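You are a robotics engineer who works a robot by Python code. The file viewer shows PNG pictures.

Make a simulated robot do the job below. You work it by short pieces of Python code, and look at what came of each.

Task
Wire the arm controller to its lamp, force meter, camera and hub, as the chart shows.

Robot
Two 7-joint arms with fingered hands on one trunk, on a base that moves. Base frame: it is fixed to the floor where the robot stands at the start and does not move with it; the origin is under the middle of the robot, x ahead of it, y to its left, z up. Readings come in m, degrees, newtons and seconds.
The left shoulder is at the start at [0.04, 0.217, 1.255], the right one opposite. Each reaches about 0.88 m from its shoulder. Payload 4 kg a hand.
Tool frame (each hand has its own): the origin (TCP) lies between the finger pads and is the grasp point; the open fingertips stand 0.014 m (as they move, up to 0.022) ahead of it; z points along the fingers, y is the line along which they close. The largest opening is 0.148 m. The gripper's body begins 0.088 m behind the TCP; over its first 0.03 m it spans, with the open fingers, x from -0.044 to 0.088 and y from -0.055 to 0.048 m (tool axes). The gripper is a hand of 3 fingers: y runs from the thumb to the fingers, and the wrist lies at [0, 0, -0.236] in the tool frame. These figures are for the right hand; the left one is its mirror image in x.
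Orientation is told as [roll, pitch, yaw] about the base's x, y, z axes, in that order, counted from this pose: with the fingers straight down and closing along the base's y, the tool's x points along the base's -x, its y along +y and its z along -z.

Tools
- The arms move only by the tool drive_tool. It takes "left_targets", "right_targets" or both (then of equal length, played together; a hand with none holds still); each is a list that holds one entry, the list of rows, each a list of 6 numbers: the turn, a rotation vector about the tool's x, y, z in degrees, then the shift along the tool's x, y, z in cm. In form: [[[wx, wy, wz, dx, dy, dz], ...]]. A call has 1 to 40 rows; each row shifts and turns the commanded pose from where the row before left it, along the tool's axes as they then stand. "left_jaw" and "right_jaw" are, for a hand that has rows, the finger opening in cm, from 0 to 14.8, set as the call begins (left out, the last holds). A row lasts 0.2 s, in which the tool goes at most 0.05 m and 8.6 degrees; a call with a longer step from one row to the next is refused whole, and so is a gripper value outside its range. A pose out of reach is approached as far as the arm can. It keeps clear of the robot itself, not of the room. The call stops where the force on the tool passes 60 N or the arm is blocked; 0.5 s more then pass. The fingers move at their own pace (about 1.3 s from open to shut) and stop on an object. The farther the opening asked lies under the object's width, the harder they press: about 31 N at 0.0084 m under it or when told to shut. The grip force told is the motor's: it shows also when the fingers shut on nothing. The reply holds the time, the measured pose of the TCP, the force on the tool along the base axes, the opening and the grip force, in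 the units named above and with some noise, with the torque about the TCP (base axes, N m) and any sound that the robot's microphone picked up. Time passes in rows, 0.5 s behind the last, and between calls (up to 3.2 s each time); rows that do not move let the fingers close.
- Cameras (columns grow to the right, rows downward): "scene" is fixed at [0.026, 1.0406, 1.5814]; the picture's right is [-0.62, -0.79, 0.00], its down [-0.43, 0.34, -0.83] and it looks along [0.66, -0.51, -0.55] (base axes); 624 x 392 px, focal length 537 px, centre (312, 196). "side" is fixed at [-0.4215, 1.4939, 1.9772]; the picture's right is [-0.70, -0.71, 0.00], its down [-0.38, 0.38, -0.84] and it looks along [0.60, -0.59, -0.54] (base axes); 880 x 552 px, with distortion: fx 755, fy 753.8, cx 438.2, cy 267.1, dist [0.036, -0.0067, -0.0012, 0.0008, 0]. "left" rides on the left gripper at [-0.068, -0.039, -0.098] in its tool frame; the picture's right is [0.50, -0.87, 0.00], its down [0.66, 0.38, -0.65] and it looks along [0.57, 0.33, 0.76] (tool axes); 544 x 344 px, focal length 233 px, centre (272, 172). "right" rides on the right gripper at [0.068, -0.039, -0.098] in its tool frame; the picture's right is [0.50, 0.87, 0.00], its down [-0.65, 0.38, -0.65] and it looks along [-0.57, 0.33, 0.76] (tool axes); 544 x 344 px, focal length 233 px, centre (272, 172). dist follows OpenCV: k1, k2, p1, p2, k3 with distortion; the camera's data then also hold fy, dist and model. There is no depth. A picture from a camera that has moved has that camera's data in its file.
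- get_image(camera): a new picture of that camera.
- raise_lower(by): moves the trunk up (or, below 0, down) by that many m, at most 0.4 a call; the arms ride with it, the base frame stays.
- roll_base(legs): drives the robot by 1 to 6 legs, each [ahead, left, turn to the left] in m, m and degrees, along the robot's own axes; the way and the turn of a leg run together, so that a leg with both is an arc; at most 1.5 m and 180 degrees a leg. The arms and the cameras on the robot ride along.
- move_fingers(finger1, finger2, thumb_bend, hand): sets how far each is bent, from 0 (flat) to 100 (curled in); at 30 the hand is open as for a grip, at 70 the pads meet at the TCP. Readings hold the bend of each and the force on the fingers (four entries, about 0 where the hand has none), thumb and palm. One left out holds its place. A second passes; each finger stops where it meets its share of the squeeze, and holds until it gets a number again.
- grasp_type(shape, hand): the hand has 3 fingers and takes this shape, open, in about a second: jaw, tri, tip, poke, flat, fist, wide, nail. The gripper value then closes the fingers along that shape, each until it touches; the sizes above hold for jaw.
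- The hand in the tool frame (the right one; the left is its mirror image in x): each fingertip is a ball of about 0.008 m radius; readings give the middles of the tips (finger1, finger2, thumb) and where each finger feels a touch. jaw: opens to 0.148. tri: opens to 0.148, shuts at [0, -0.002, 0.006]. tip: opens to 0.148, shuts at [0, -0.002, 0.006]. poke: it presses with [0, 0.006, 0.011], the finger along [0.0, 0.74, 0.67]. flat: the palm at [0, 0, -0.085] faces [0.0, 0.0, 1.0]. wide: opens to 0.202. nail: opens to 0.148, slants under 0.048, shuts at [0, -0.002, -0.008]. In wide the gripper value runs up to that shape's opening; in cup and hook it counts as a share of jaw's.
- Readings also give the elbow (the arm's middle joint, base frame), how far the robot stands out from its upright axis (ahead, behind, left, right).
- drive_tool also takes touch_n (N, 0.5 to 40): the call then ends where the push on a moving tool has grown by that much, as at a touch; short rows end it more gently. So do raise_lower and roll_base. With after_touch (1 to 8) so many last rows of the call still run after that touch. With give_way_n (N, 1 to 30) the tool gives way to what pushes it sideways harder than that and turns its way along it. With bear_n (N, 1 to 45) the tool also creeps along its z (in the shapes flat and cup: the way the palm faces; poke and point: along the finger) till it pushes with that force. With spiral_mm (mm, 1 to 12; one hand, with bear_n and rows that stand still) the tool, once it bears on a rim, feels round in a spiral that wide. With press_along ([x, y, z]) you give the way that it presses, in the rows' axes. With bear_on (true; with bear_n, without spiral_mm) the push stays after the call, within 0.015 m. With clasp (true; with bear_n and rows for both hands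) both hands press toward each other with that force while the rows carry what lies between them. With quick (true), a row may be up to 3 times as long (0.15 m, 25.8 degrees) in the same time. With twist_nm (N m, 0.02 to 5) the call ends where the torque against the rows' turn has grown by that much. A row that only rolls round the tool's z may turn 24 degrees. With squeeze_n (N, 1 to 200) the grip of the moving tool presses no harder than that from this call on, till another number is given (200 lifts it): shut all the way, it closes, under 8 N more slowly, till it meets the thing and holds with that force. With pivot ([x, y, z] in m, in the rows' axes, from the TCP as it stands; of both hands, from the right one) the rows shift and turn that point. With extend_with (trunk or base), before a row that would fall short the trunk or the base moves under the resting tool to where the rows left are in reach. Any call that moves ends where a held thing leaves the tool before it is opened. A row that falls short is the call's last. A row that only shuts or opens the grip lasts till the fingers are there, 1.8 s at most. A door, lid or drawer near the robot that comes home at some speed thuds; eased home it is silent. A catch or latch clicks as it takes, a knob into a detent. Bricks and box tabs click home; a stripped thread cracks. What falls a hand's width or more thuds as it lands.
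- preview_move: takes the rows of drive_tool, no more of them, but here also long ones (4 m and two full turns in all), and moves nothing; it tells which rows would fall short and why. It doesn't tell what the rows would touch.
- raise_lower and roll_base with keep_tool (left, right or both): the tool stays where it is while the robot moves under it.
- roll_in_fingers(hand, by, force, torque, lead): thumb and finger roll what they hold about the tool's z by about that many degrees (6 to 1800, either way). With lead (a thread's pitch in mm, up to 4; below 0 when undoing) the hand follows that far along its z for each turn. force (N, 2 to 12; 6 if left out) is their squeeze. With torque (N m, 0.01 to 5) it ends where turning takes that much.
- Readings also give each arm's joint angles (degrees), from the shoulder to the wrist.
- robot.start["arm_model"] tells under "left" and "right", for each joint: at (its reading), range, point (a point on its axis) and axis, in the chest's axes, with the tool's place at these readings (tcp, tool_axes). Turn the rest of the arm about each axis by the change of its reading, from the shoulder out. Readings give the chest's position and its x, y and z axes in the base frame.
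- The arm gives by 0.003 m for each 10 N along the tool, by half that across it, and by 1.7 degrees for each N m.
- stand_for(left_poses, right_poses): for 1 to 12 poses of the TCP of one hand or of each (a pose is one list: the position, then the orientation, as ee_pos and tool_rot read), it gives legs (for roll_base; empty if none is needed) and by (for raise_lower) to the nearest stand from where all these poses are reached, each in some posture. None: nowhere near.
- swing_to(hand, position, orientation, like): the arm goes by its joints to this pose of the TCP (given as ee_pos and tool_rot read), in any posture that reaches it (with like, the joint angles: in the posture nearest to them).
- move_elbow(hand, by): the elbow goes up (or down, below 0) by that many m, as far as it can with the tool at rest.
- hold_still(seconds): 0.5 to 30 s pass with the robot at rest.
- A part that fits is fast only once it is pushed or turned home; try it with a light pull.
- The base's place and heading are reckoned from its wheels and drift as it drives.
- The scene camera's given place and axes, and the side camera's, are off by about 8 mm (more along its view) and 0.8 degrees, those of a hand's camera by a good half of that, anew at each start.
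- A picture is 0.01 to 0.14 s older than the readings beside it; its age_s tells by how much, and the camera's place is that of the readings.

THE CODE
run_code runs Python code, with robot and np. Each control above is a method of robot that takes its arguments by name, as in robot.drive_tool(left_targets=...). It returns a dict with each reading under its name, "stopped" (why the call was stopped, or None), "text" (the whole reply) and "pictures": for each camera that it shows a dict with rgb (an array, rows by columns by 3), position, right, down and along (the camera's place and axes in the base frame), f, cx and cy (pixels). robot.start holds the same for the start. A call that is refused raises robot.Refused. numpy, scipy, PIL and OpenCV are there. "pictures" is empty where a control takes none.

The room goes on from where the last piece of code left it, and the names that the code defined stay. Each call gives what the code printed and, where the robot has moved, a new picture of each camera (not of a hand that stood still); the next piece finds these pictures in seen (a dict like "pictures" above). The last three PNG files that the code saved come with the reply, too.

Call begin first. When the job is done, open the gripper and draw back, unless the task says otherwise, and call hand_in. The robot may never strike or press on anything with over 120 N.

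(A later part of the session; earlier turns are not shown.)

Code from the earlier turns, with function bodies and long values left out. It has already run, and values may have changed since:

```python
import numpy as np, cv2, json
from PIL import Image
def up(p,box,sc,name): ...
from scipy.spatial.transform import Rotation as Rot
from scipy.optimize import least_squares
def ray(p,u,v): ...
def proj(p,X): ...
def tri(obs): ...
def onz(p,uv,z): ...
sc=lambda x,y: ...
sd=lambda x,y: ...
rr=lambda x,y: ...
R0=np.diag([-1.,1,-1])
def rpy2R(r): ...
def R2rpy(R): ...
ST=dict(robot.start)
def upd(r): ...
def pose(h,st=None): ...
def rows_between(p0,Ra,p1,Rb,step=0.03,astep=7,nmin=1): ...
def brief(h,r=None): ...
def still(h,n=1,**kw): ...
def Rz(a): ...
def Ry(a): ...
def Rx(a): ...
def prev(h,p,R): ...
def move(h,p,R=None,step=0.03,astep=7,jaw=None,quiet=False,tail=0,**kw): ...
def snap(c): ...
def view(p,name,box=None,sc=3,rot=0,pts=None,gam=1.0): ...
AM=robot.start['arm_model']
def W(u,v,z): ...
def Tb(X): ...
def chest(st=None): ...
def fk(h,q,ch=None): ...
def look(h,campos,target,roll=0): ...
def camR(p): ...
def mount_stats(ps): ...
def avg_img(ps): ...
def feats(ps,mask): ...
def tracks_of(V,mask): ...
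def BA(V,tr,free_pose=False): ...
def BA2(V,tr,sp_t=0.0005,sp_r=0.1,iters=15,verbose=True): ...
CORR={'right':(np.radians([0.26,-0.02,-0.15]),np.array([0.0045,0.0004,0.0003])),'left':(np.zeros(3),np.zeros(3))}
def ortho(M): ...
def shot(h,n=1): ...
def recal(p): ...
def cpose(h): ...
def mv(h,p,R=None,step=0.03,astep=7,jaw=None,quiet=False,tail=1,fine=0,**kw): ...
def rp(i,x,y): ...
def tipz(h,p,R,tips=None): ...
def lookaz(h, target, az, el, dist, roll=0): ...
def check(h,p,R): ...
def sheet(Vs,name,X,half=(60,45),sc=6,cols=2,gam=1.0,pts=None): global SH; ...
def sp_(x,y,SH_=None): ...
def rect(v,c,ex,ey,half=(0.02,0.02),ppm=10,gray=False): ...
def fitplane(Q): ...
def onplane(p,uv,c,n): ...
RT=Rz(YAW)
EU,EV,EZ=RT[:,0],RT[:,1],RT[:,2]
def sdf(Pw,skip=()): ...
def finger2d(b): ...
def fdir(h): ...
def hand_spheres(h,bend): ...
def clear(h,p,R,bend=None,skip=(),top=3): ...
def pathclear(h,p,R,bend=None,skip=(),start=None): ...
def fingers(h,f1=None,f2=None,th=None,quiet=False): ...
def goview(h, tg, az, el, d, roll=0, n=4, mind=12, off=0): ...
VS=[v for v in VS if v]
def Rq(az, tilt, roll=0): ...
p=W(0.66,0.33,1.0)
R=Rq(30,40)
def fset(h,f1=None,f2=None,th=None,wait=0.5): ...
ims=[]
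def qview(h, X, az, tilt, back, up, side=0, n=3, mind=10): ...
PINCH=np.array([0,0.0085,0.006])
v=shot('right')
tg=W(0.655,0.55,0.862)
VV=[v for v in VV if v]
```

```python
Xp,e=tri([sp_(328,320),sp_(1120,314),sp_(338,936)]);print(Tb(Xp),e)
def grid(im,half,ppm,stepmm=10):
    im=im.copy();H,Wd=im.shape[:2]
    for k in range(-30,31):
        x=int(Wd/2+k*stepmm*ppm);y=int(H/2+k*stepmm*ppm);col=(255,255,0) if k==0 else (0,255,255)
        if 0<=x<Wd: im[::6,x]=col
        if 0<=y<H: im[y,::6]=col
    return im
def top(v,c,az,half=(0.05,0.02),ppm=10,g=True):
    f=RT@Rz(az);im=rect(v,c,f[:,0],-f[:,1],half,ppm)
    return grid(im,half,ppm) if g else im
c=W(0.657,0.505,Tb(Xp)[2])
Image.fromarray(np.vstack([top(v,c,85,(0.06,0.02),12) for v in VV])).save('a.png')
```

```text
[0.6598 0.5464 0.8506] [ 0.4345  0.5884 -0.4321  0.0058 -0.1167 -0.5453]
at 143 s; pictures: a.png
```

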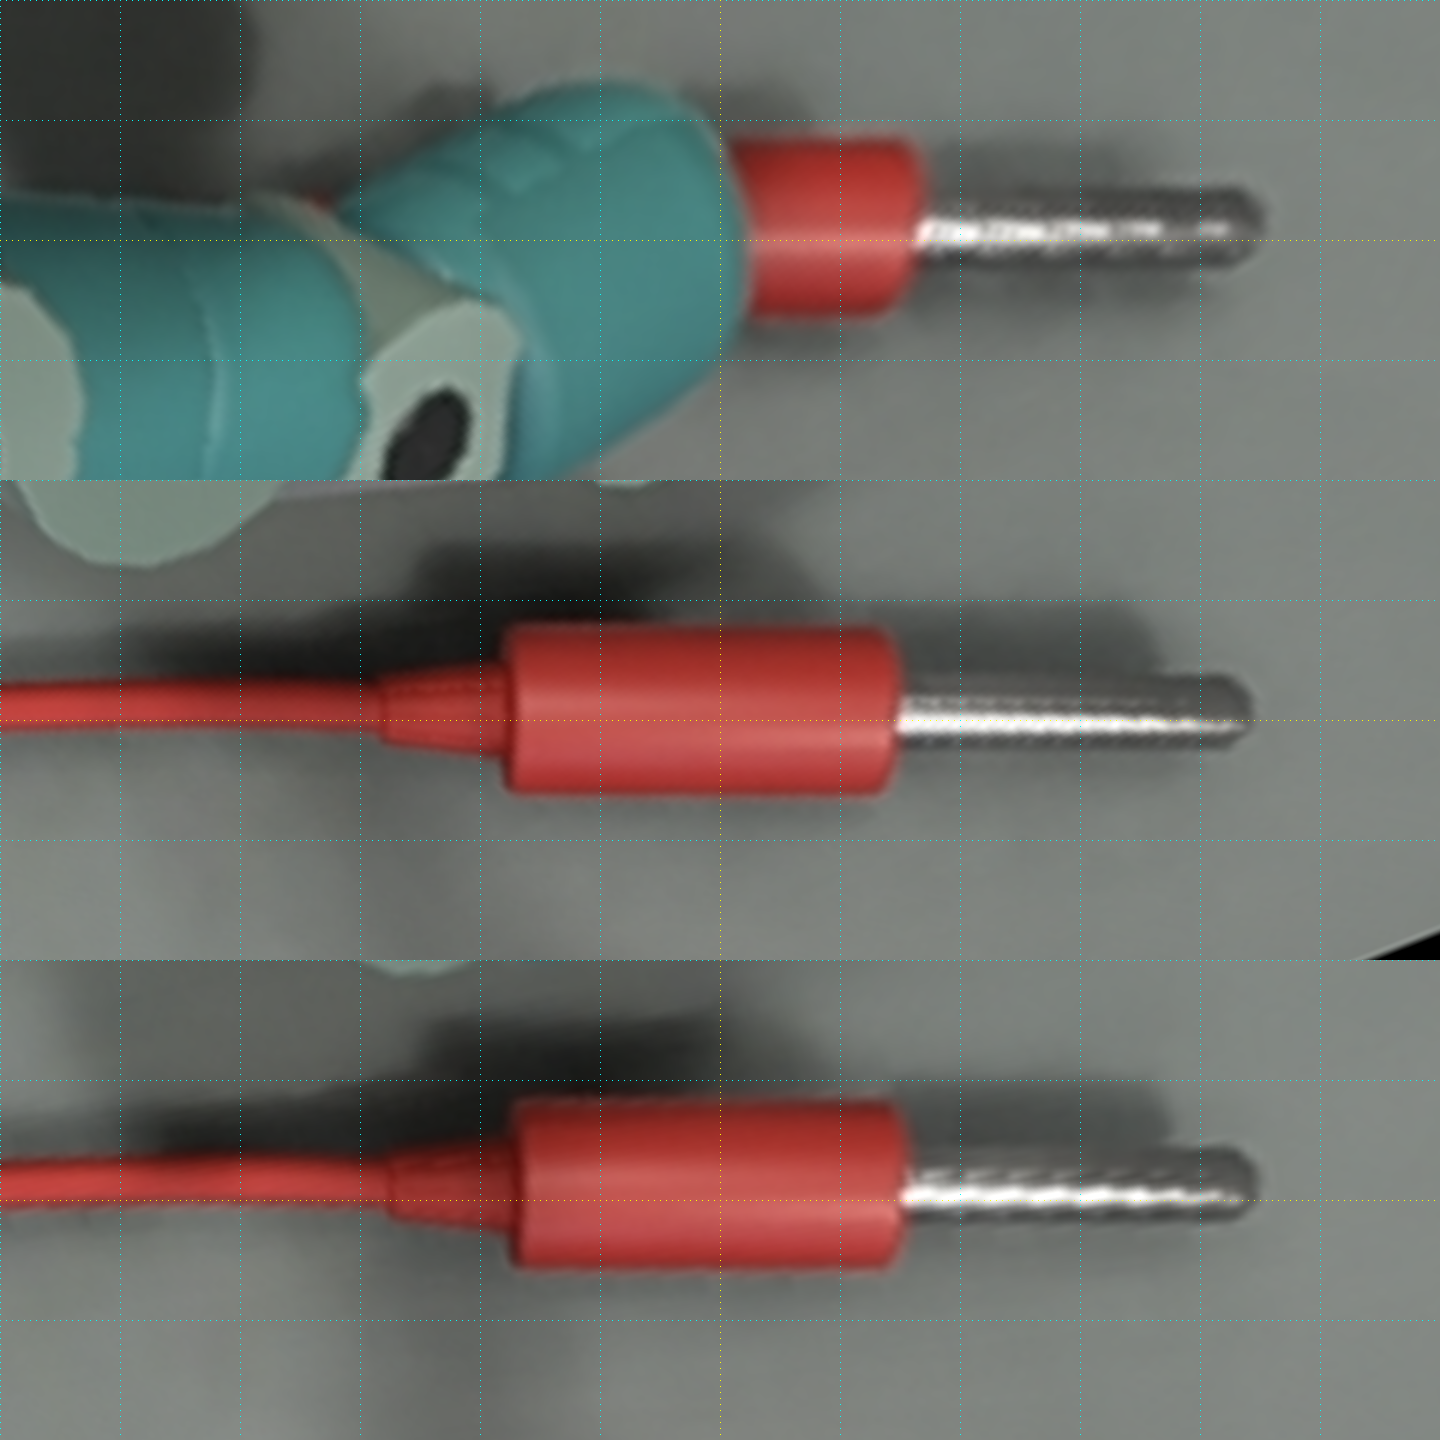

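```python
p,R=cpose('right');mv('right',p+W(-0.03,-0.2,0.12),Rq(40,35))
r=upd(robot.roll_base(legs=[[0.0,0.33,0]]));print(r['robot x, y, heading'],Tb(np.array(r['robot x, y, heading'][:2]+[0])),r['stopped'],r['right_joint angles'])
def ik(h,p,R,q0,wn=0.02,ch=None):
    rng=np.array(AM[h]['range']);q0=np.array(q0,float)
    def f(q):
        a,b,_,_=fk(h,q,ch);return np.concatenate([(a-p)*100,Rot.from_matrix(b@R.T).as_rotvec()*30,(q-q0)*wn*0.01])
    r=least_squares(f,np.clip(q0,rng[:,0]+1,rng[:,1]-1),bounds=(rng[:,0],rng[:,1]))
    return r.x,np.linalg.norm(r.fun[:6])
def postures(h,p,R,n=30,seed=0,ch=None):
    rng=np.array(AM[h]['range']);rs=np.random.RandomState(seed);out=[]
    for i in range(n):
        q,e=ik(h,p,R,rng[:,0]+(rng[:,1]-rng[:,0])*rs.rand(7),ch=ch)
        if e<0.02: out.append((np.minimum(q-rng[:,0],rng[:,1]-q).min(),q,Tb(fk(h,q,ch)[2][3])))
    return sorted(out,key=lambda x:-x[0])
for nm,(pp,R) in {'pick':(W(0.69,0.49,0.865),Rq(85,40)),'B':(W(0.865,0.345,0.9),Rq(0,40))}.items():
    print(nm)
    for m,q,el in postures('right',pp,R)[:8]: print('  ',round(m),q.round(),el)
```

```text
right t 146.7 uvz [0.5869 0.3205 1.0296] F(uvz) [ 0.8 -0.9  0. ] err mm [ 3.2 -0.8 -0.9] deg [ 0.3  0.1 -0.1] stop None
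[0.0192, 0.6026, 13.3] [0.1593 0.5815 0.    ] None [111.3, 8.5, -119.1, 128.4, -148.2, 64.0, 81.5]
pick
   60 [ 60.  38. -78.  84. -97.  60. -70.] [0.4662 0.1655 1.1054]
   60 [  55.   37.  -71.   84. -104.   66.  -71.] [0.4584 0.1698 1.0868]
   54 [ 68.  38. -93.  84. -85.  50. -69.] [0.4814 0.1633 1.1403]
   33 [  80.   36. -114.   84.  -62.   37.  -75.] [0.5035 0.1738 1.1894]
   29 [ 59.  38. -78.  84. 115. -61. 143.] [0.4659 0.1656 1.1046]
   26 [  84.   34. -121.   84.  -53.   34.  -80.] [0.5105 0.1806 1.2046]
   24 [ 50.  35. -62.  84. 109. -73. 148.] [0.4495 0.1779 1.0655]
   13 [  34.   18.  -22.   84. -151.  109.  -94.] [0.4168 0.2606 0.98  ]
B
   58 [  70.   35.  -88.   77.   58.  -60. -105.] [0.4969 0.1821 1.1483]
   57 [  66.   34.  -80.   77.   57.  -64. -108.] [0.4909 0.1837 1.1302]
   57 [  62.   34.  -73.   77.   56.  -66. -111.] [0.4858 0.1869 1.1147]
   52 [  53.   29.  -53.   77.   52.  -75. -120.] [0.471  0.2069 1.0685]
   33 [  41.   15.  -20.   77.   40.  -87. -139.] [0.4523 0.2816 1.0043]
   19 [  39.    3.   -1.   77.   30.  -90. -153.] [0.4497 0.3463 0.9886]
   6 [ 45. -17.  34.  77. 138.  85. -53.] [0.4651 0.4577 1.0204]
   5 [  64.   34.  -77.   77. -159.   65.   35.] [0.4882 0.1851 1.1223]
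at 150 s; pictures: scene, right, left, side
```

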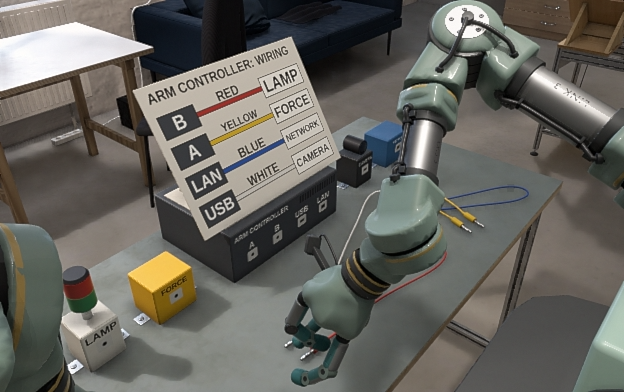

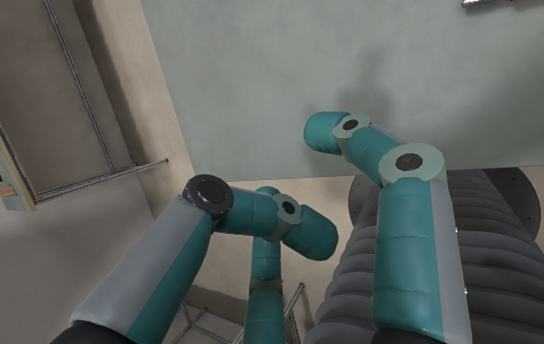

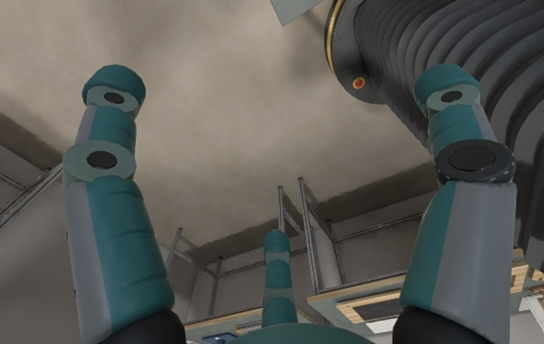

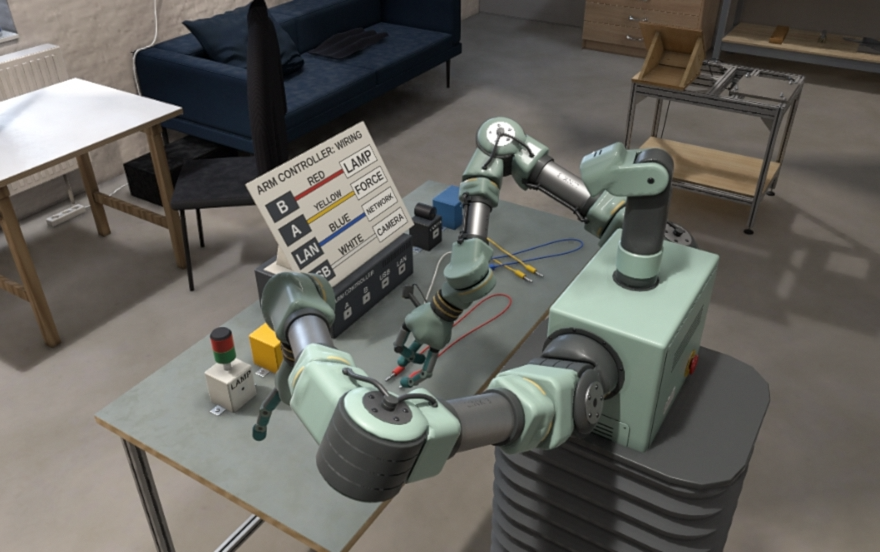

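```python
def ikswivel(h,p,R,q0,j3,ch):
    rng=np.array(AM[h]['range'],float)
    def f(q):
        a,b,_,_=fk(h,q,ch);return np.concatenate([(a-p)*100,Rot.from_matrix(b@R.T).as_rotvec()*30,[(q[2]-j3)*0.1]])
    r=least_squares(f,np.array(q0,float));q=r.x
    return q,np.linalg.norm(r.fun),np.minimum(q-rng[:,0],rng[:,1]-q).min()
def chest_at(u,v,z=1.254,hd=0): return W(u+0.005,v,z),RT@Rz(hd)
for tilt in (30,40,50):
  for dv in (-0.1,0,0.12):
    for z in (1.254,1.15):
        ch=chest_at(0.17,0.345+0.217+dv,z);o=[]
        for j3 in(-70,-95,-120):
            q,e,m=ikswivel('right',W(0.865,0.345,0.9),Rq(0,tilt),[64,34,j3,77,-159,65,35],j3,ch);o.append(str(q.round().astype(int).tolist()) if e<0.01 else '-')
        print(tilt,dv,z,*o)
```

```text
30 -0.1 1.254 [64, 17, -70, 69, -164, 85, 26] [77, 19, -95, 69, -145, 71, 42] [89, 15, -120, 69, -126, 54, 56]
30 -0.1 1.15 [74, 20, -70, 75, -161, 97, 22] [88, 21, -95, 75, -139, 80, 38] [101, 17, -120, 75, -118, 61, 51]
30 0 1.254 [64, 29, -70, 72, -156, 79, 21] [77, 31, -95, 72, -140, 65, 36] [89, 27, -120, 72, -124, 49, 49]
30 0 1.15 [74, 32, -70, 79, -154, 91, 17] [88, 33, -95, 79, -135, 75, 31] [101, 30, -120, 79, -117, 57, 43]
30 0.12 1.254 [64, 40, -70, 68, -143, 69, 11] [77, 41, -95, 68, -128, 56, 22] [88, 38, -120, 68, -112, 42, 31]
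30 0.12 1.15 [74, 43, -70, 74, -142, 82, 7] [88, 44, -95, 74, -126, 68, 18] [100, 41, -120, 74, -109, 53, 25]
40 -0.1 1.254 [60, 20, -70, 77, -175, 80, 35] [73, 22, -95, 77, -161, 69, 54] [87, 18, -120, 77, -149, 55, 74]
40 -0.1 1.15 [70, 23, -70, 85, -171, 93, 30] [85, 25, -95, 85, -154, 78, 50] [99, 20, -120, 85, -139, 60, 68]
40 0 1.254 [60, 32, -70, 81, -166, 72, 33] [74, 34, -95, 81, -156, 61, 51] [87, 30, -120, 81, -148, 48, 70]
40 0 1.15 [70, 35, -70, 88, -162, 85, 28] [85, 37, -95, 88, -149, 70, 44] [99, 33, -120, 88, -138, 55, 61]
40 0.12 1.254 [60, 44, -70, 76, -151, 59, 24] [73, 45, -95, 76, -143, 48, 40] [87, 42, -120, 76, -137, 36, 57]
40 0.12 1.15 [70, 47, -70, 84, -148, 72, 19] [85, 49, -95, 84, -137, 59, 32] [99, 45, -120, 84, -128, 45, 45]
50 -0.1 1.254 [55, 22, -70, 83, -188, 76, 44] [70, 24, -95, 83, -178, 69, 65] [84, 20, -120, 83, -171, 61, 87]
50 -0.1 1.15 [65, 25, -70, 92, -183, 89, 37] [81, 27, -95, 92, -170, 78, 59] [97, 22, -120, 92, -160, 65, 81]
50 0 1.254 [55, 34, -70, 86, -179, 66, 44] [70, 36, -95, 86, -174, 59, 64] [84, 32, -120, 86, -172, 52, 86]
50 0 1.15 [65, 38, -70, 95, -173, 79, 37] [81, 39, -95, 95, -165, 68, 56] [97, 36, -120, 95, -160, 57, 77]
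50 0.12 1.254 [55, 46, -70, 82, -164, 50, 40] [70, 47, -95, 82, -163, 42, 60] [84, 44, -120, 82, -167, 36, 83]
50 0.12 1.15 [65, 51, -70, 91, -158, 62, 32] [81, 52, -95, 91, -153, 53, 48] [97, 49, -120, 91, -152, 42, 67]
at 150 s; pictures: none, as the robot has not moved
```

```python
v=shot('right')
def toolray(v,uv):
    o,d=ray(v,*uv);p,R=v['tool'];return R.T@(o-p),R.T@d
for uv in [(208,192),(289,208)]:
    o,d=toolray(v,uv);print('thumb joint',o+d*(0.008-o[0])/d[0])
print(finger2d(100))
for tl in(25,30,35,40):
    R=Rq(0,tl);print(tl,clear('right',W(0.8935-0.02,0.345,0.897)-R@PINCH,R,[65,65,100],top=5))
r=upd(robot.raise_lower(by=-0.09));print(r['stopped'],Tb(r['right_ee_pos']),Tb(r['left_ee_pos']))
R=Rq(85,33);p=W(0.72,0.62,0.89)-R@PINCH;print(pathclear('right',p,R),check('right',p,R))
```

```text
thumb joint [ 0.008  -0.0253 -0.0407]
thumb joint [ 0.008   0.0089 -0.0333]
[array([ 0.04 , -0.095]), array([ 0.0292, -0.0441]), array([-0.0023, -0.0268]), array([-0.02  , -0.0445])]
25 [('ctrl/th', -3.0), ('ctrl/f1', 12.1), ('ctrl/f2', 12.1), ('chart/th', 21.4), ('table/f1', 33.9)]
30 [('ctrl/th', 2.4), ('ctrl/f1', 12.1), ('ctrl/f2', 12.1), ('chart/th', 26.0), ('table/f1', 33.9)]
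35 [('ctrl/th', 7.8), ('ctrl/f1', 12.1), ('ctrl/f2', 12.1), ('chart/th', 30.9), ('table/f1', 33.9)]
40 [('ctrl/f2', 12.1), ('ctrl/f1', 12.1), ('ctrl/th', 13.3), ('table/f1', 33.9), ('table/f2', 33.9)]
None [0.5836 0.6529 0.9399] [0.5081 0.9681 1.0767]
('table/f1', 23.0) every row is in reach
at 151 s; pictures: scene, right, left, side
```

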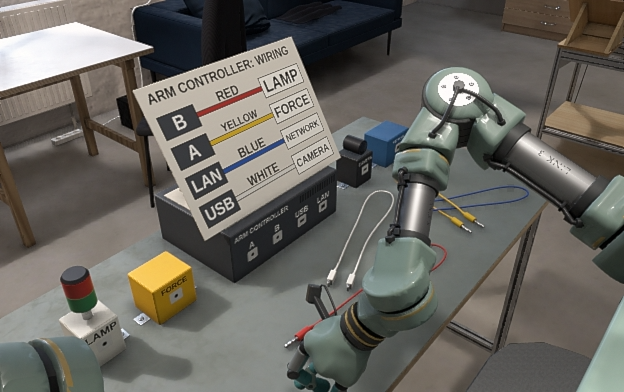

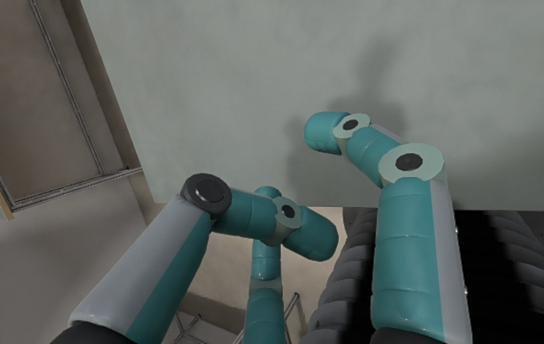

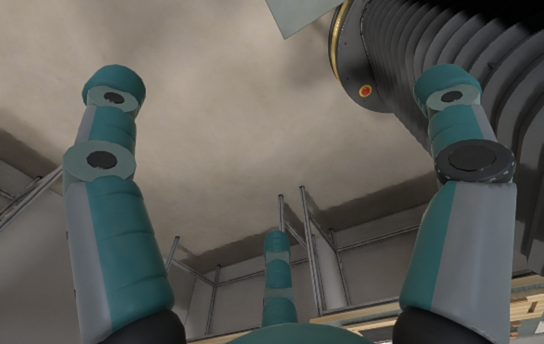

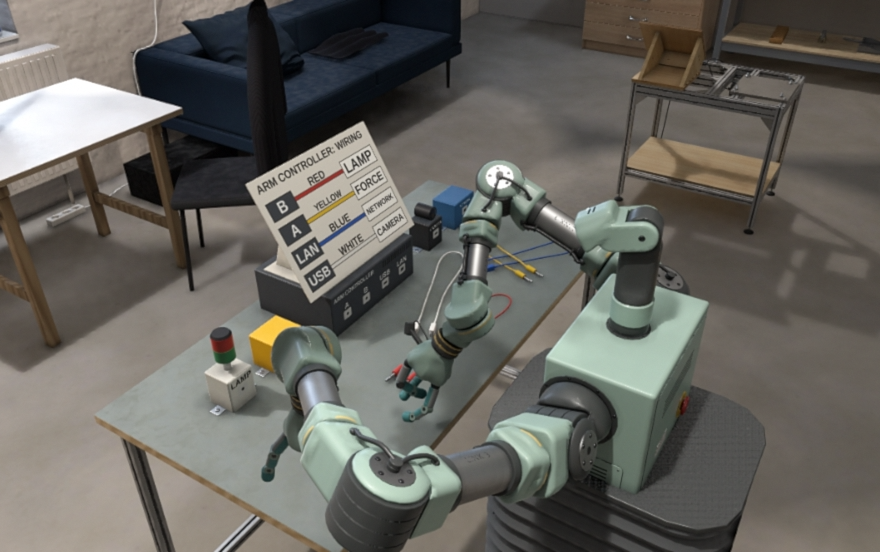

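```python
TL=36
def pin(h='right'):
    p,R=cpose(h);return p+R@PINCH,R
def mvp(X,R,h='right',**kw): return mv(h,np.array(X)-R@PINCH,R,**kw)
def rel(h,d,n=1,tail=0,**kw):
    # straight shift d (base frame) in n rows, from the commanded pose
    p,R=cpose(h);row=[0,0,0]+[float(x) for x in R.T@np.array(d)*100/n]
    return upd(robot.drive_tool(**{h+'_targets':[[row]*n+[[0]*6]*tail]},**kw))
def feel(h,t=0.6):
    r=upd(robot.hold_still(seconds=t));return Tb(r[h+'_mean force'])
fset('right',62,62)
R=Rq(85,TL);mvp(W(0.72,0.62,0.875),R,fine=1)
print(feel('right'))
r=rel('right',[0,0,-0.03],30,touch_n=2.0);print(r['stopped'],feel('right'),Tb(pin()[0]),ST['right_finger forces'],ST['right_fingertips'],ST['right_joint angles'])
p,R=cpose('right');print(tipz('right',p,R))
for k in range(4):
    rel('right',[0,0,0.0005]);print(feel('right'),Tb(pin()[0]),ST['right_finger forces'],Tb(ST['right_ee_pos'])-Tb(cpose('right')[0]))
```

```text
right bend [62.0, 62.0, 100.0] ff [0.1, 0.0, 0.0, 0.1, 0.0, 0.1] gf 0.0 tips [[19.9, 12.2, 6.5], [-19.6, 11.6, 5.5], [0.0, 29.2, -38.2]] F [0.  0.  0.2]
right t 156.6 uvz [0.7198 0.6226 0.886 ] F(uvz) [-0.6  0.6 -0.3] err mm [-0.5 -0.7  1.2] deg [-0.1 -0.3 -0.1] stop None
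[-0.1735 -0.1229  0.15  ]
stopped in row 18 (right hand): the force on the tool changed by as much as was asked; the commanded pose now lies on the row's line, as far along as the tool got [-0.0623 -0.345   0.76  ] [0.7193 0.6185 0.8612] [0.5, 0.3, 0.0, 0.0, 0.1, 0.1] [[0.0205, 0.0105, 0.0057], [-0.0209, 0.0098, 0.0066], [0.0, 0.0292, -0.0382]] [93.6, 18.6, -115.6, 82.4, -69.9, 40.5, -49.7]
[[0.5756 0.7705 0.8603]
 [0.5345 0.7656 0.8598]
 [0.5612 0.7271 0.8848]]
[ 0.0233 -0.1599 -0.32  ] [0.7183 0.6192 0.8611] [0.0, 0.0, 0.1, 0.0, 0.0, 0.1] [-0.0006 -0.002   0.0008]
[ 0.1377 -0.1976 -0.12  ] [0.7187 0.619  0.8635] [0.1, 0.0, 0.0, 0.1, 0.0, 0.0] [-0.0029  0.0003  0.0001]
[ 0.0085 -0.1357 -0.02  ] [0.7189 0.6193 0.864 ] [0.1, 0.0, 0.0, 0.1, 0.1, 0.0] [-0.0005  0.001  -0.0012]
[-0.0696 -0.0758 -0.12  ] [0.7175 0.6204 0.8635] [0.1, 0.0, 0.0, 0.0, 0.1, 0.1] [-0.0005 -0.0011  0.0002]
at 167 s; pictures: scene, right, side
```

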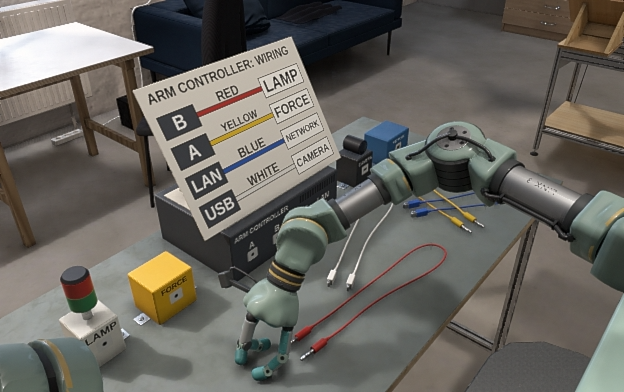

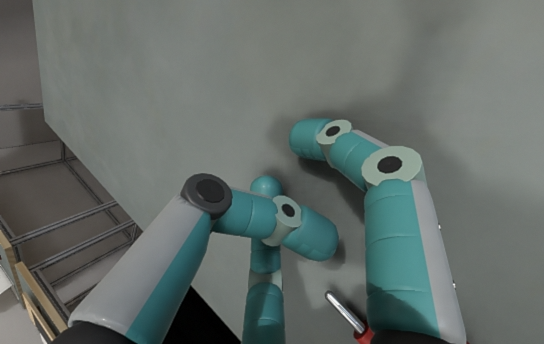

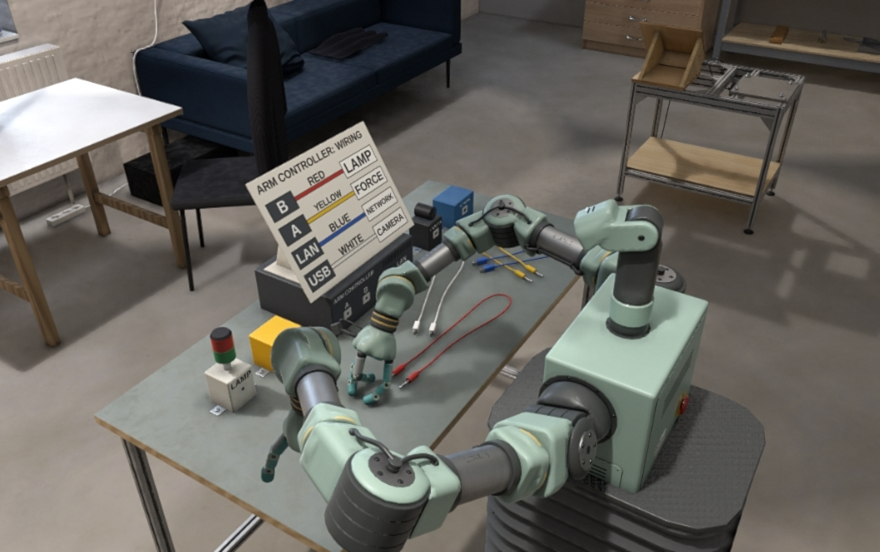

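```python
ZT=0.8525
rel('right',[0,0,0.04],3)
fset('right',59,59)
tg=W(0.697,0.51,0.859)
VV=[qview('right',tg,az,TL,b,u,sd_) for az,b,u,sd_ in [(82,-0.03,0.035,0.06),(82,0.025,0.03,0.03),(82,0.04,0.03,-0.005)]]
VV=[v for v in VV if v]
Image.fromarray(np.vstack([top(v,tg,82,(0.06,0.02),12) for v in VV])).save('a.png')
```

```text
right bend [59.0, 59.0, 100.0] ff [0.0, 0.0, 0.1, 0.1, 0.0, 0.1] gf 0.1 tips [[25.2, 14.7, 5.7], [-25.0, 13.4, 6.0], [0.0, 29.2, -38.2]] F [-0.1 -0.2  0.4]
at 174 s; pictures: scene, right, side, a.png
```

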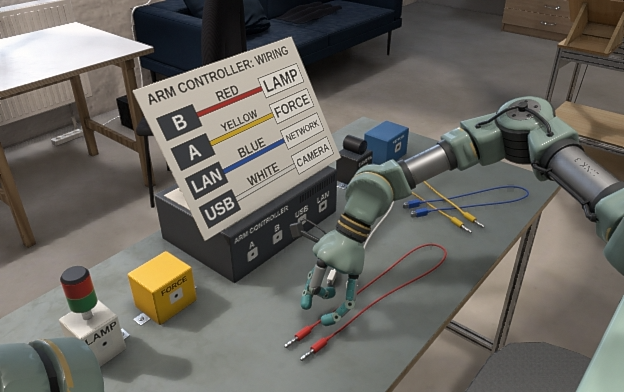

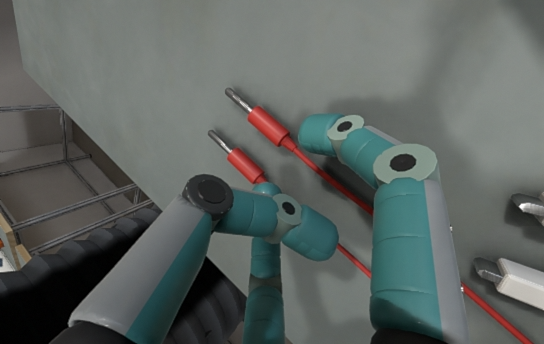

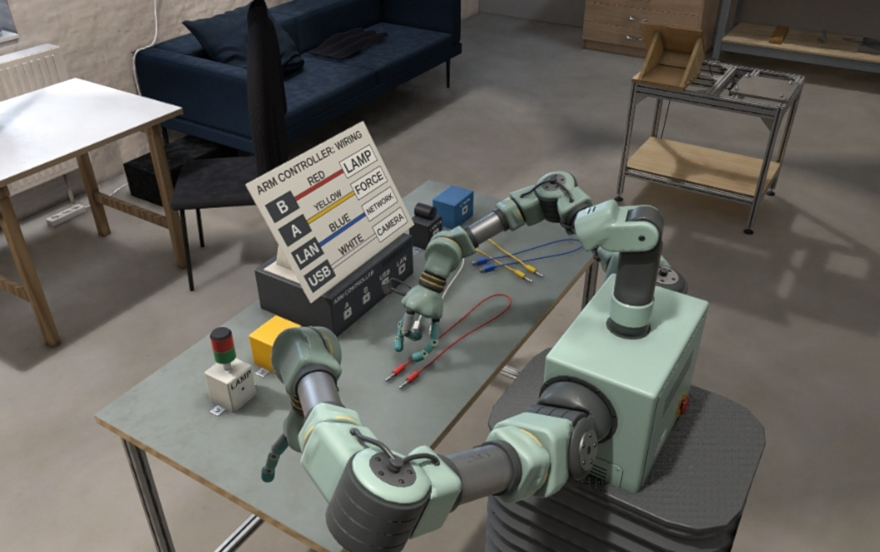

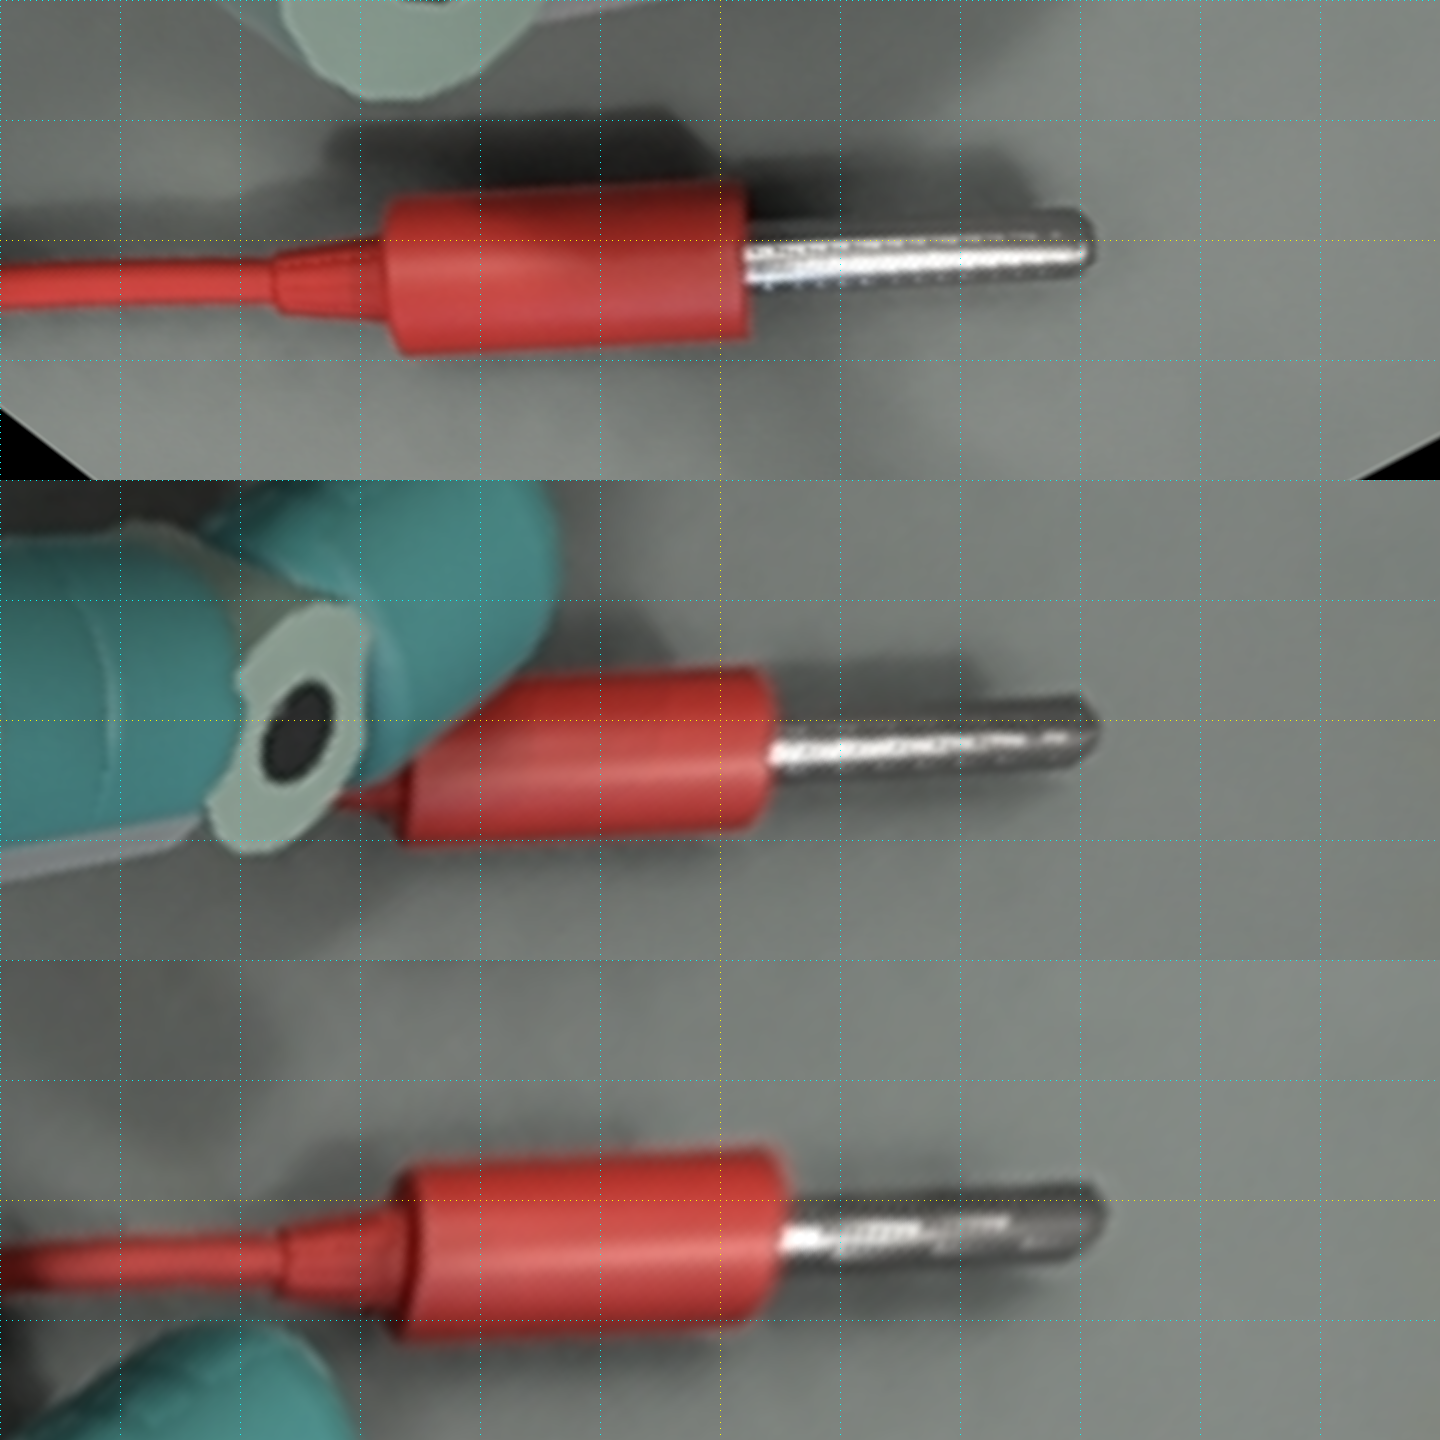

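```python
EST={}
def meas(h):
    p,R=cpose(h);p2,R2=pose(h)
    return 0.6*p+0.4*p2,(Rot.from_matrix([R,R2]).mean([0.6,0.4])).as_matrix()
def sync(h): EST[h]=meas(h)
def drive(h,rows,**kw):
    if h not in EST: sync(h)
    r=upd(robot.drive_tool(**{h+'_targets':[[[float(x) for x in row] for row in rows]]},**kw))
    p,R=EST[h]
    for row in rows:
        p=p+R@np.array(row[3:])/100;R=R@Rot.from_rotvec(np.radians(row[:3])).as_matrix()
    pm,Rm=meas(h)
    if r['stopped'] or 'bear_n' in kw or 'give_way_n' in kw or np.linalg.norm(pm-p)>0.004: EST[h]=(pm,Rm)
    else:
        k=0.25 if np.abs(rows).sum()>0 else 0
        EST[h]=(p+k*(pm-p),Rot.from_rotvec(k*Rot.from_matrix(Rm@R.T).as_rotvec()).as_matrix()@R)
    return r
def mv(h,p,R=None,step=0.03,astep=7,quiet=False,tail=1,fine=0,**kw):
    p=np.array(p,float)
    if h not in EST or np.linalg.norm(meas(h)[0]-EST[h][0])>0.005: sync(h)
    if R is None: R=EST[h][1]
    for it in range(1+fine):
        rows=rows_between(*EST[h],p,R,step,astep)+[[0]*6]*tail
        while rows:
            r=drive(h,rows[:40],**kw); rows=rows[40:]
            if r['stopped']: break
        if r['stopped']: break
    if not quiet or r['stopped']:
        p1,Rb=meas(h)
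        print(h,'t',r['time'],'uvz',Tb(p1),'F',Tb(r[h+'_ft_force']).round(1),'err mm',(Tb(p1-p)*1000).round(1),'deg',np.degrees(Rot.from_matrix(Rb@R.T).as_rotvec()).round(1),'stop',r['stopped'])
    return r
def rel(h,d,n=1,tail=0,**kw):
    if h not in EST: sync(h)
    R=EST[h][1];row=[0,0,0]+list(R.T@np.array(d)*100/n)
    return drive(h,[row]*n+[[0]*6]*tail,**kw)
def fr(az): return RT@Rz(az)
FRONT=tg+fr(82)@[0.0025,-0.0016,0];AZ=84.5
G=FRONT-fr(AZ)[:,0]*0.020;print(Tb(G))
sync('right');fset('right',62.5,62.5)
R=Rq(AZ,TL);mvp(G+[0,0,0.022],R,fine=1)
v0=shot('right',3)
mvp(G+[0,0,0.008],R,step=0.005)
v1=shot('right',3)
def toolpts(v,P): p,R=v['tool'];return np.array(P)@R.T+p
ims=[np.array(view(v,None,box=(190,80,370,230),sc=5,pts=np.vstack([toolpts(v,v['tips'][:2]),[G,FRONT,FRONT+fr(AZ)[:,0]*0.029]]))) for v in(v0,v1)]
Image.fromarray(np.hstack(ims)).save('a.png')
```

```text
[0.697  0.4923 0.859 ]
right bend [62.0, 62.0, 100.0] ff [0.1, 0.0, 0.0, 0.0, 0.0, 0.0] gf 0.1 tips [[19.8, 10.9, 6.0], [-20.3, 10.7, 6.1], [0.0, 29.2, -38.2]] F [-0.1 -0.1 -0.2]
right t 176.4 uvz [0.6971 0.4947 0.8912] F [-0.4 -1.1  0.9] err mm [-0.2 -1.   0.3] deg [-0.1  0.1 -0.2] stop None
right t 177.6 uvz [0.6974 0.4958 0.8767] F [0.6 0.3 0.7] err mm [ 0.1  0.1 -0.1] deg [-0.1  0.2 -0.2] stop None
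at 178 s; pictures: scene, right, side, a.png
```

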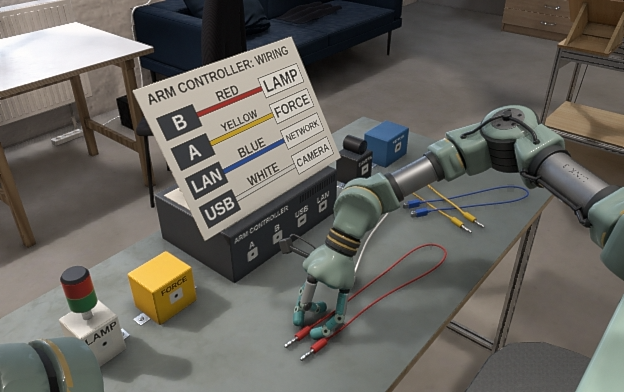

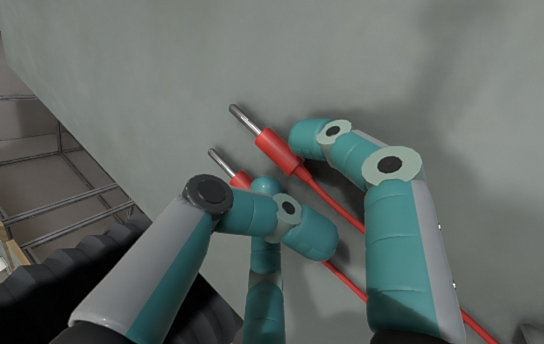

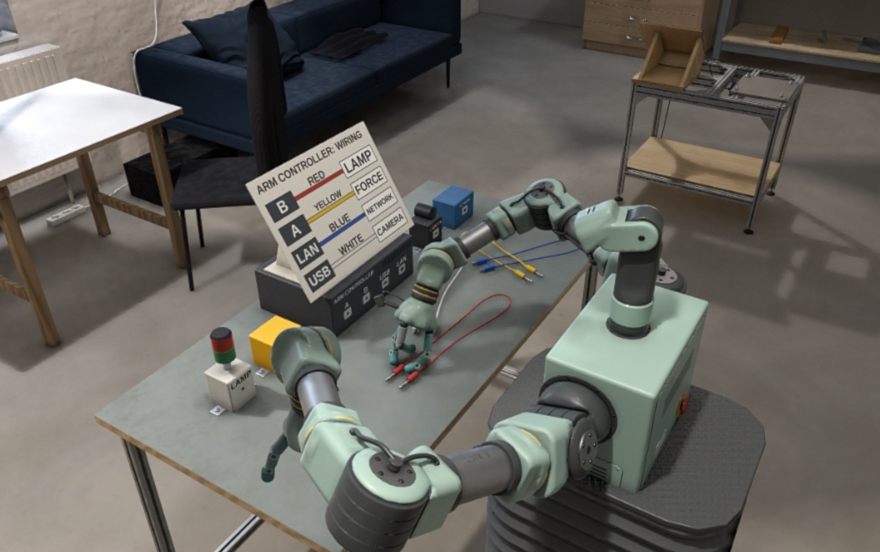

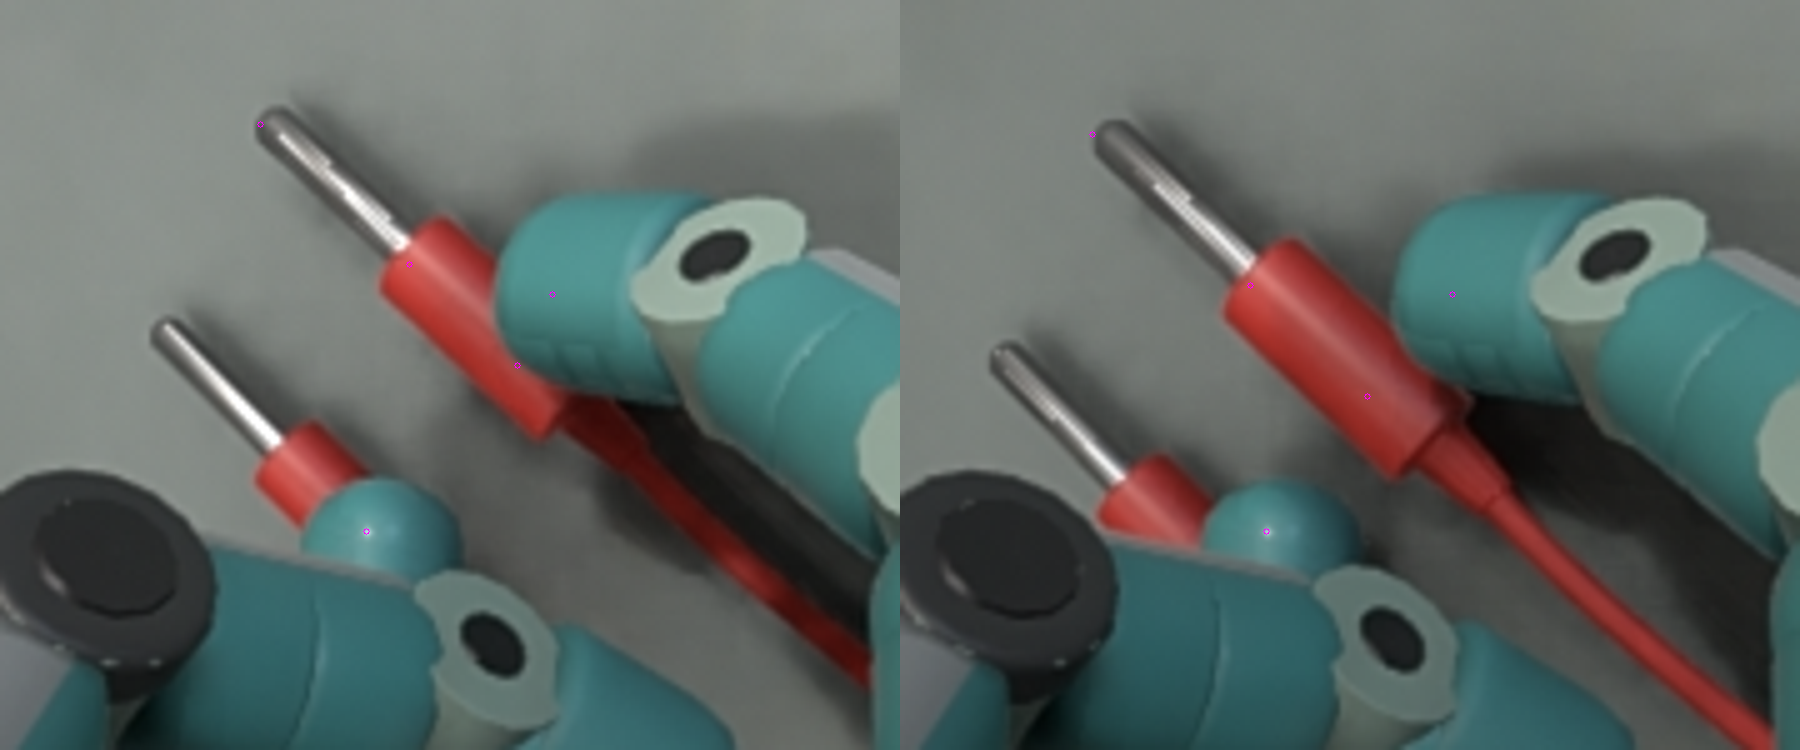

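```python
CORR['right']=(np.radians([0.26,0.0,-0.15]),np.array([0.0036,0.0004,0.0003]))
def vp(v,name=None,box=(190,80,370,230),sc=5,pts=None): return np.array(view(v,name,box=box,sc=sc,pts=pts))
rel('right',-EV*0+fr(AZ)@[0,-0.001,0])
r=rel('right',[0,0,-0.012],12,touch_n=1.5);print(r['stopped'],feel('right'),Tb(pin()[0]),ST['right_finger forces'])
v0=shot('right',3)
fset('right',64.5,64.5)
r=rel('right',[0,0,-0.004],8,touch_n=1.5);print(r['stopped'],feel('right'),Tb(pin()[0]),ST['right_finger forces'])
v1=shot('right',3)
fset('right',68,68)
v2=shot('right',3)
fset('right',72,72)
v3=shot('right',3)
Image.fromarray(np.vstack([np.hstack([vp(v0,sc=4),vp(v1,sc=4)]),np.hstack([vp(v2,sc=4),vp(v3,sc=4)])])).save('a.png');print(ST['text'])
```

```text
stopped in row 10 (right hand): the force on the tool changed by as much as was asked; the commanded pose now lies on the row's line, as far along as the tool got [0.0759 0.7017 3.36  ] [0.6984 0.4921 0.8621] [1.7, 1.8, 0.2, 0.0, 0.0, 0.0]
right bend [64.0, 64.0, 100.0] ff [0.1, 0.1, 0.1, 0.0, 0.1, 0.0] gf 0.1 tips [[15.2, 9.1, 5.9], [-16.1, 8.6, 6.1], [0.0, 29.2, -38.2]] F [-0.2  0.1 -0.1]
stopped in row 6 (right hand): the force on the tool changed by as much as was asked; the commanded pose now lies on the row's line, as far along as the tool got [-0.3579 -0.3769  4.03  ] [0.6986 0.4924 0.8608] [2.0, 2.1, 0.1, 0.0, 0.0, 0.0]
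right bend [66.0, 66.0, 100.0] ff [3.1, 4.5, 0.1, 0.1, 0.0, 0.0] gf 3.5 tips [[12.5, 5.3, 8.0], [-13.2, 5.4, 8.5], [0.0, 29.2, -38.2]] F [-0.6  0.1  1.6]
right bend [68.0, 67.0, 100.0] ff [7.1, 6.7, 0.1, 0.0, 0.0, 0.1] gf 7.4 tips [[11.0, 3.0, 6.7], [-11.8, 3.1, 6.5], [0.0, 29.2, -38.2]] F [ 0.3 -0.1 -0.2]
time: 188.1
left_ee_pos: [0.2686, 1.059, 1.0753]
left_tool_rot: [-0.1, 0.0, 13.4]
left_ft_force: [-0.1, 0.0, 0.4]
left_mean force: [0.38, 0.07, -0.29]
left_wrist_torque: [0.03, 0.0, -0.02]
left_opening: 0.1468
left_grasp_force: 0.0
left_shape: jaw
left_bend: [30.0, 30.0, 31.0]
left_finger forces: [0.0, 0.0, 0.0, 0.0, 0.0, 0.0]
left_fingertips: [[-0.0714, 0.0413, 0.0053], [0.0699, 0.0411, 0.0056], [-0.0009, -0.0826, 0.0059]]
left_joint angles: [-15.8, 115.7, 27.6, 120.4, -96.3, 103.6, -83.3]
left_elbow: [0.0033, 1.1531, 1.3193]
right_ee_pos: [0.5634, 0.6445, 0.8685]
right_tool_rot: [-35.9, -0.2, -172.2]
right_ft_force: [0.0, -0.4, 0.8]
right_mean force: [0.28, -0.07, -0.18]
right_wrist_torque: [0.0, 0.0, -0.01]
right_opening: 0.0378
right_grasp_force: 7.4
right_shape: fingers
right_bend: [68.0, 67.0, 100.0]
right_finger forces: [7.1, 6.7, 0.1, 0.0, 0.0, 0.1]
right_fingertips: [[0.011, 0.003, 0.0067], [-0.0118, 0.0031, 0.0065], [0.0, 0.0292, -0.0382]]
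right_touch: [[0.0058, 0.0042, 0.0081], [-0.0068, 0.0042, 0.008], -]
right_joint angles: [94.7, 36.4, -116.9, 92.1, -68.9, 43.4, -60.4]
right_elbow: [0.454, 0.2855, 1.1747]
trunk travel left (down, up): [-0.334, 0.172]
robot x, y, heading: [0.0193, 0.6025, 13.3]
stands out: [0.631, 0.276, 0.621, 0.49]
chest position: [0.021, 0.6038, 1.1627]
chest axes: [[0.9728, 0.2315, -0.0039], [-0.2315, 0.9728, -0.0008], [0.0036, 0.0017, 1.0]]
at 188 s; pictures: scene, right, side, a.png
```

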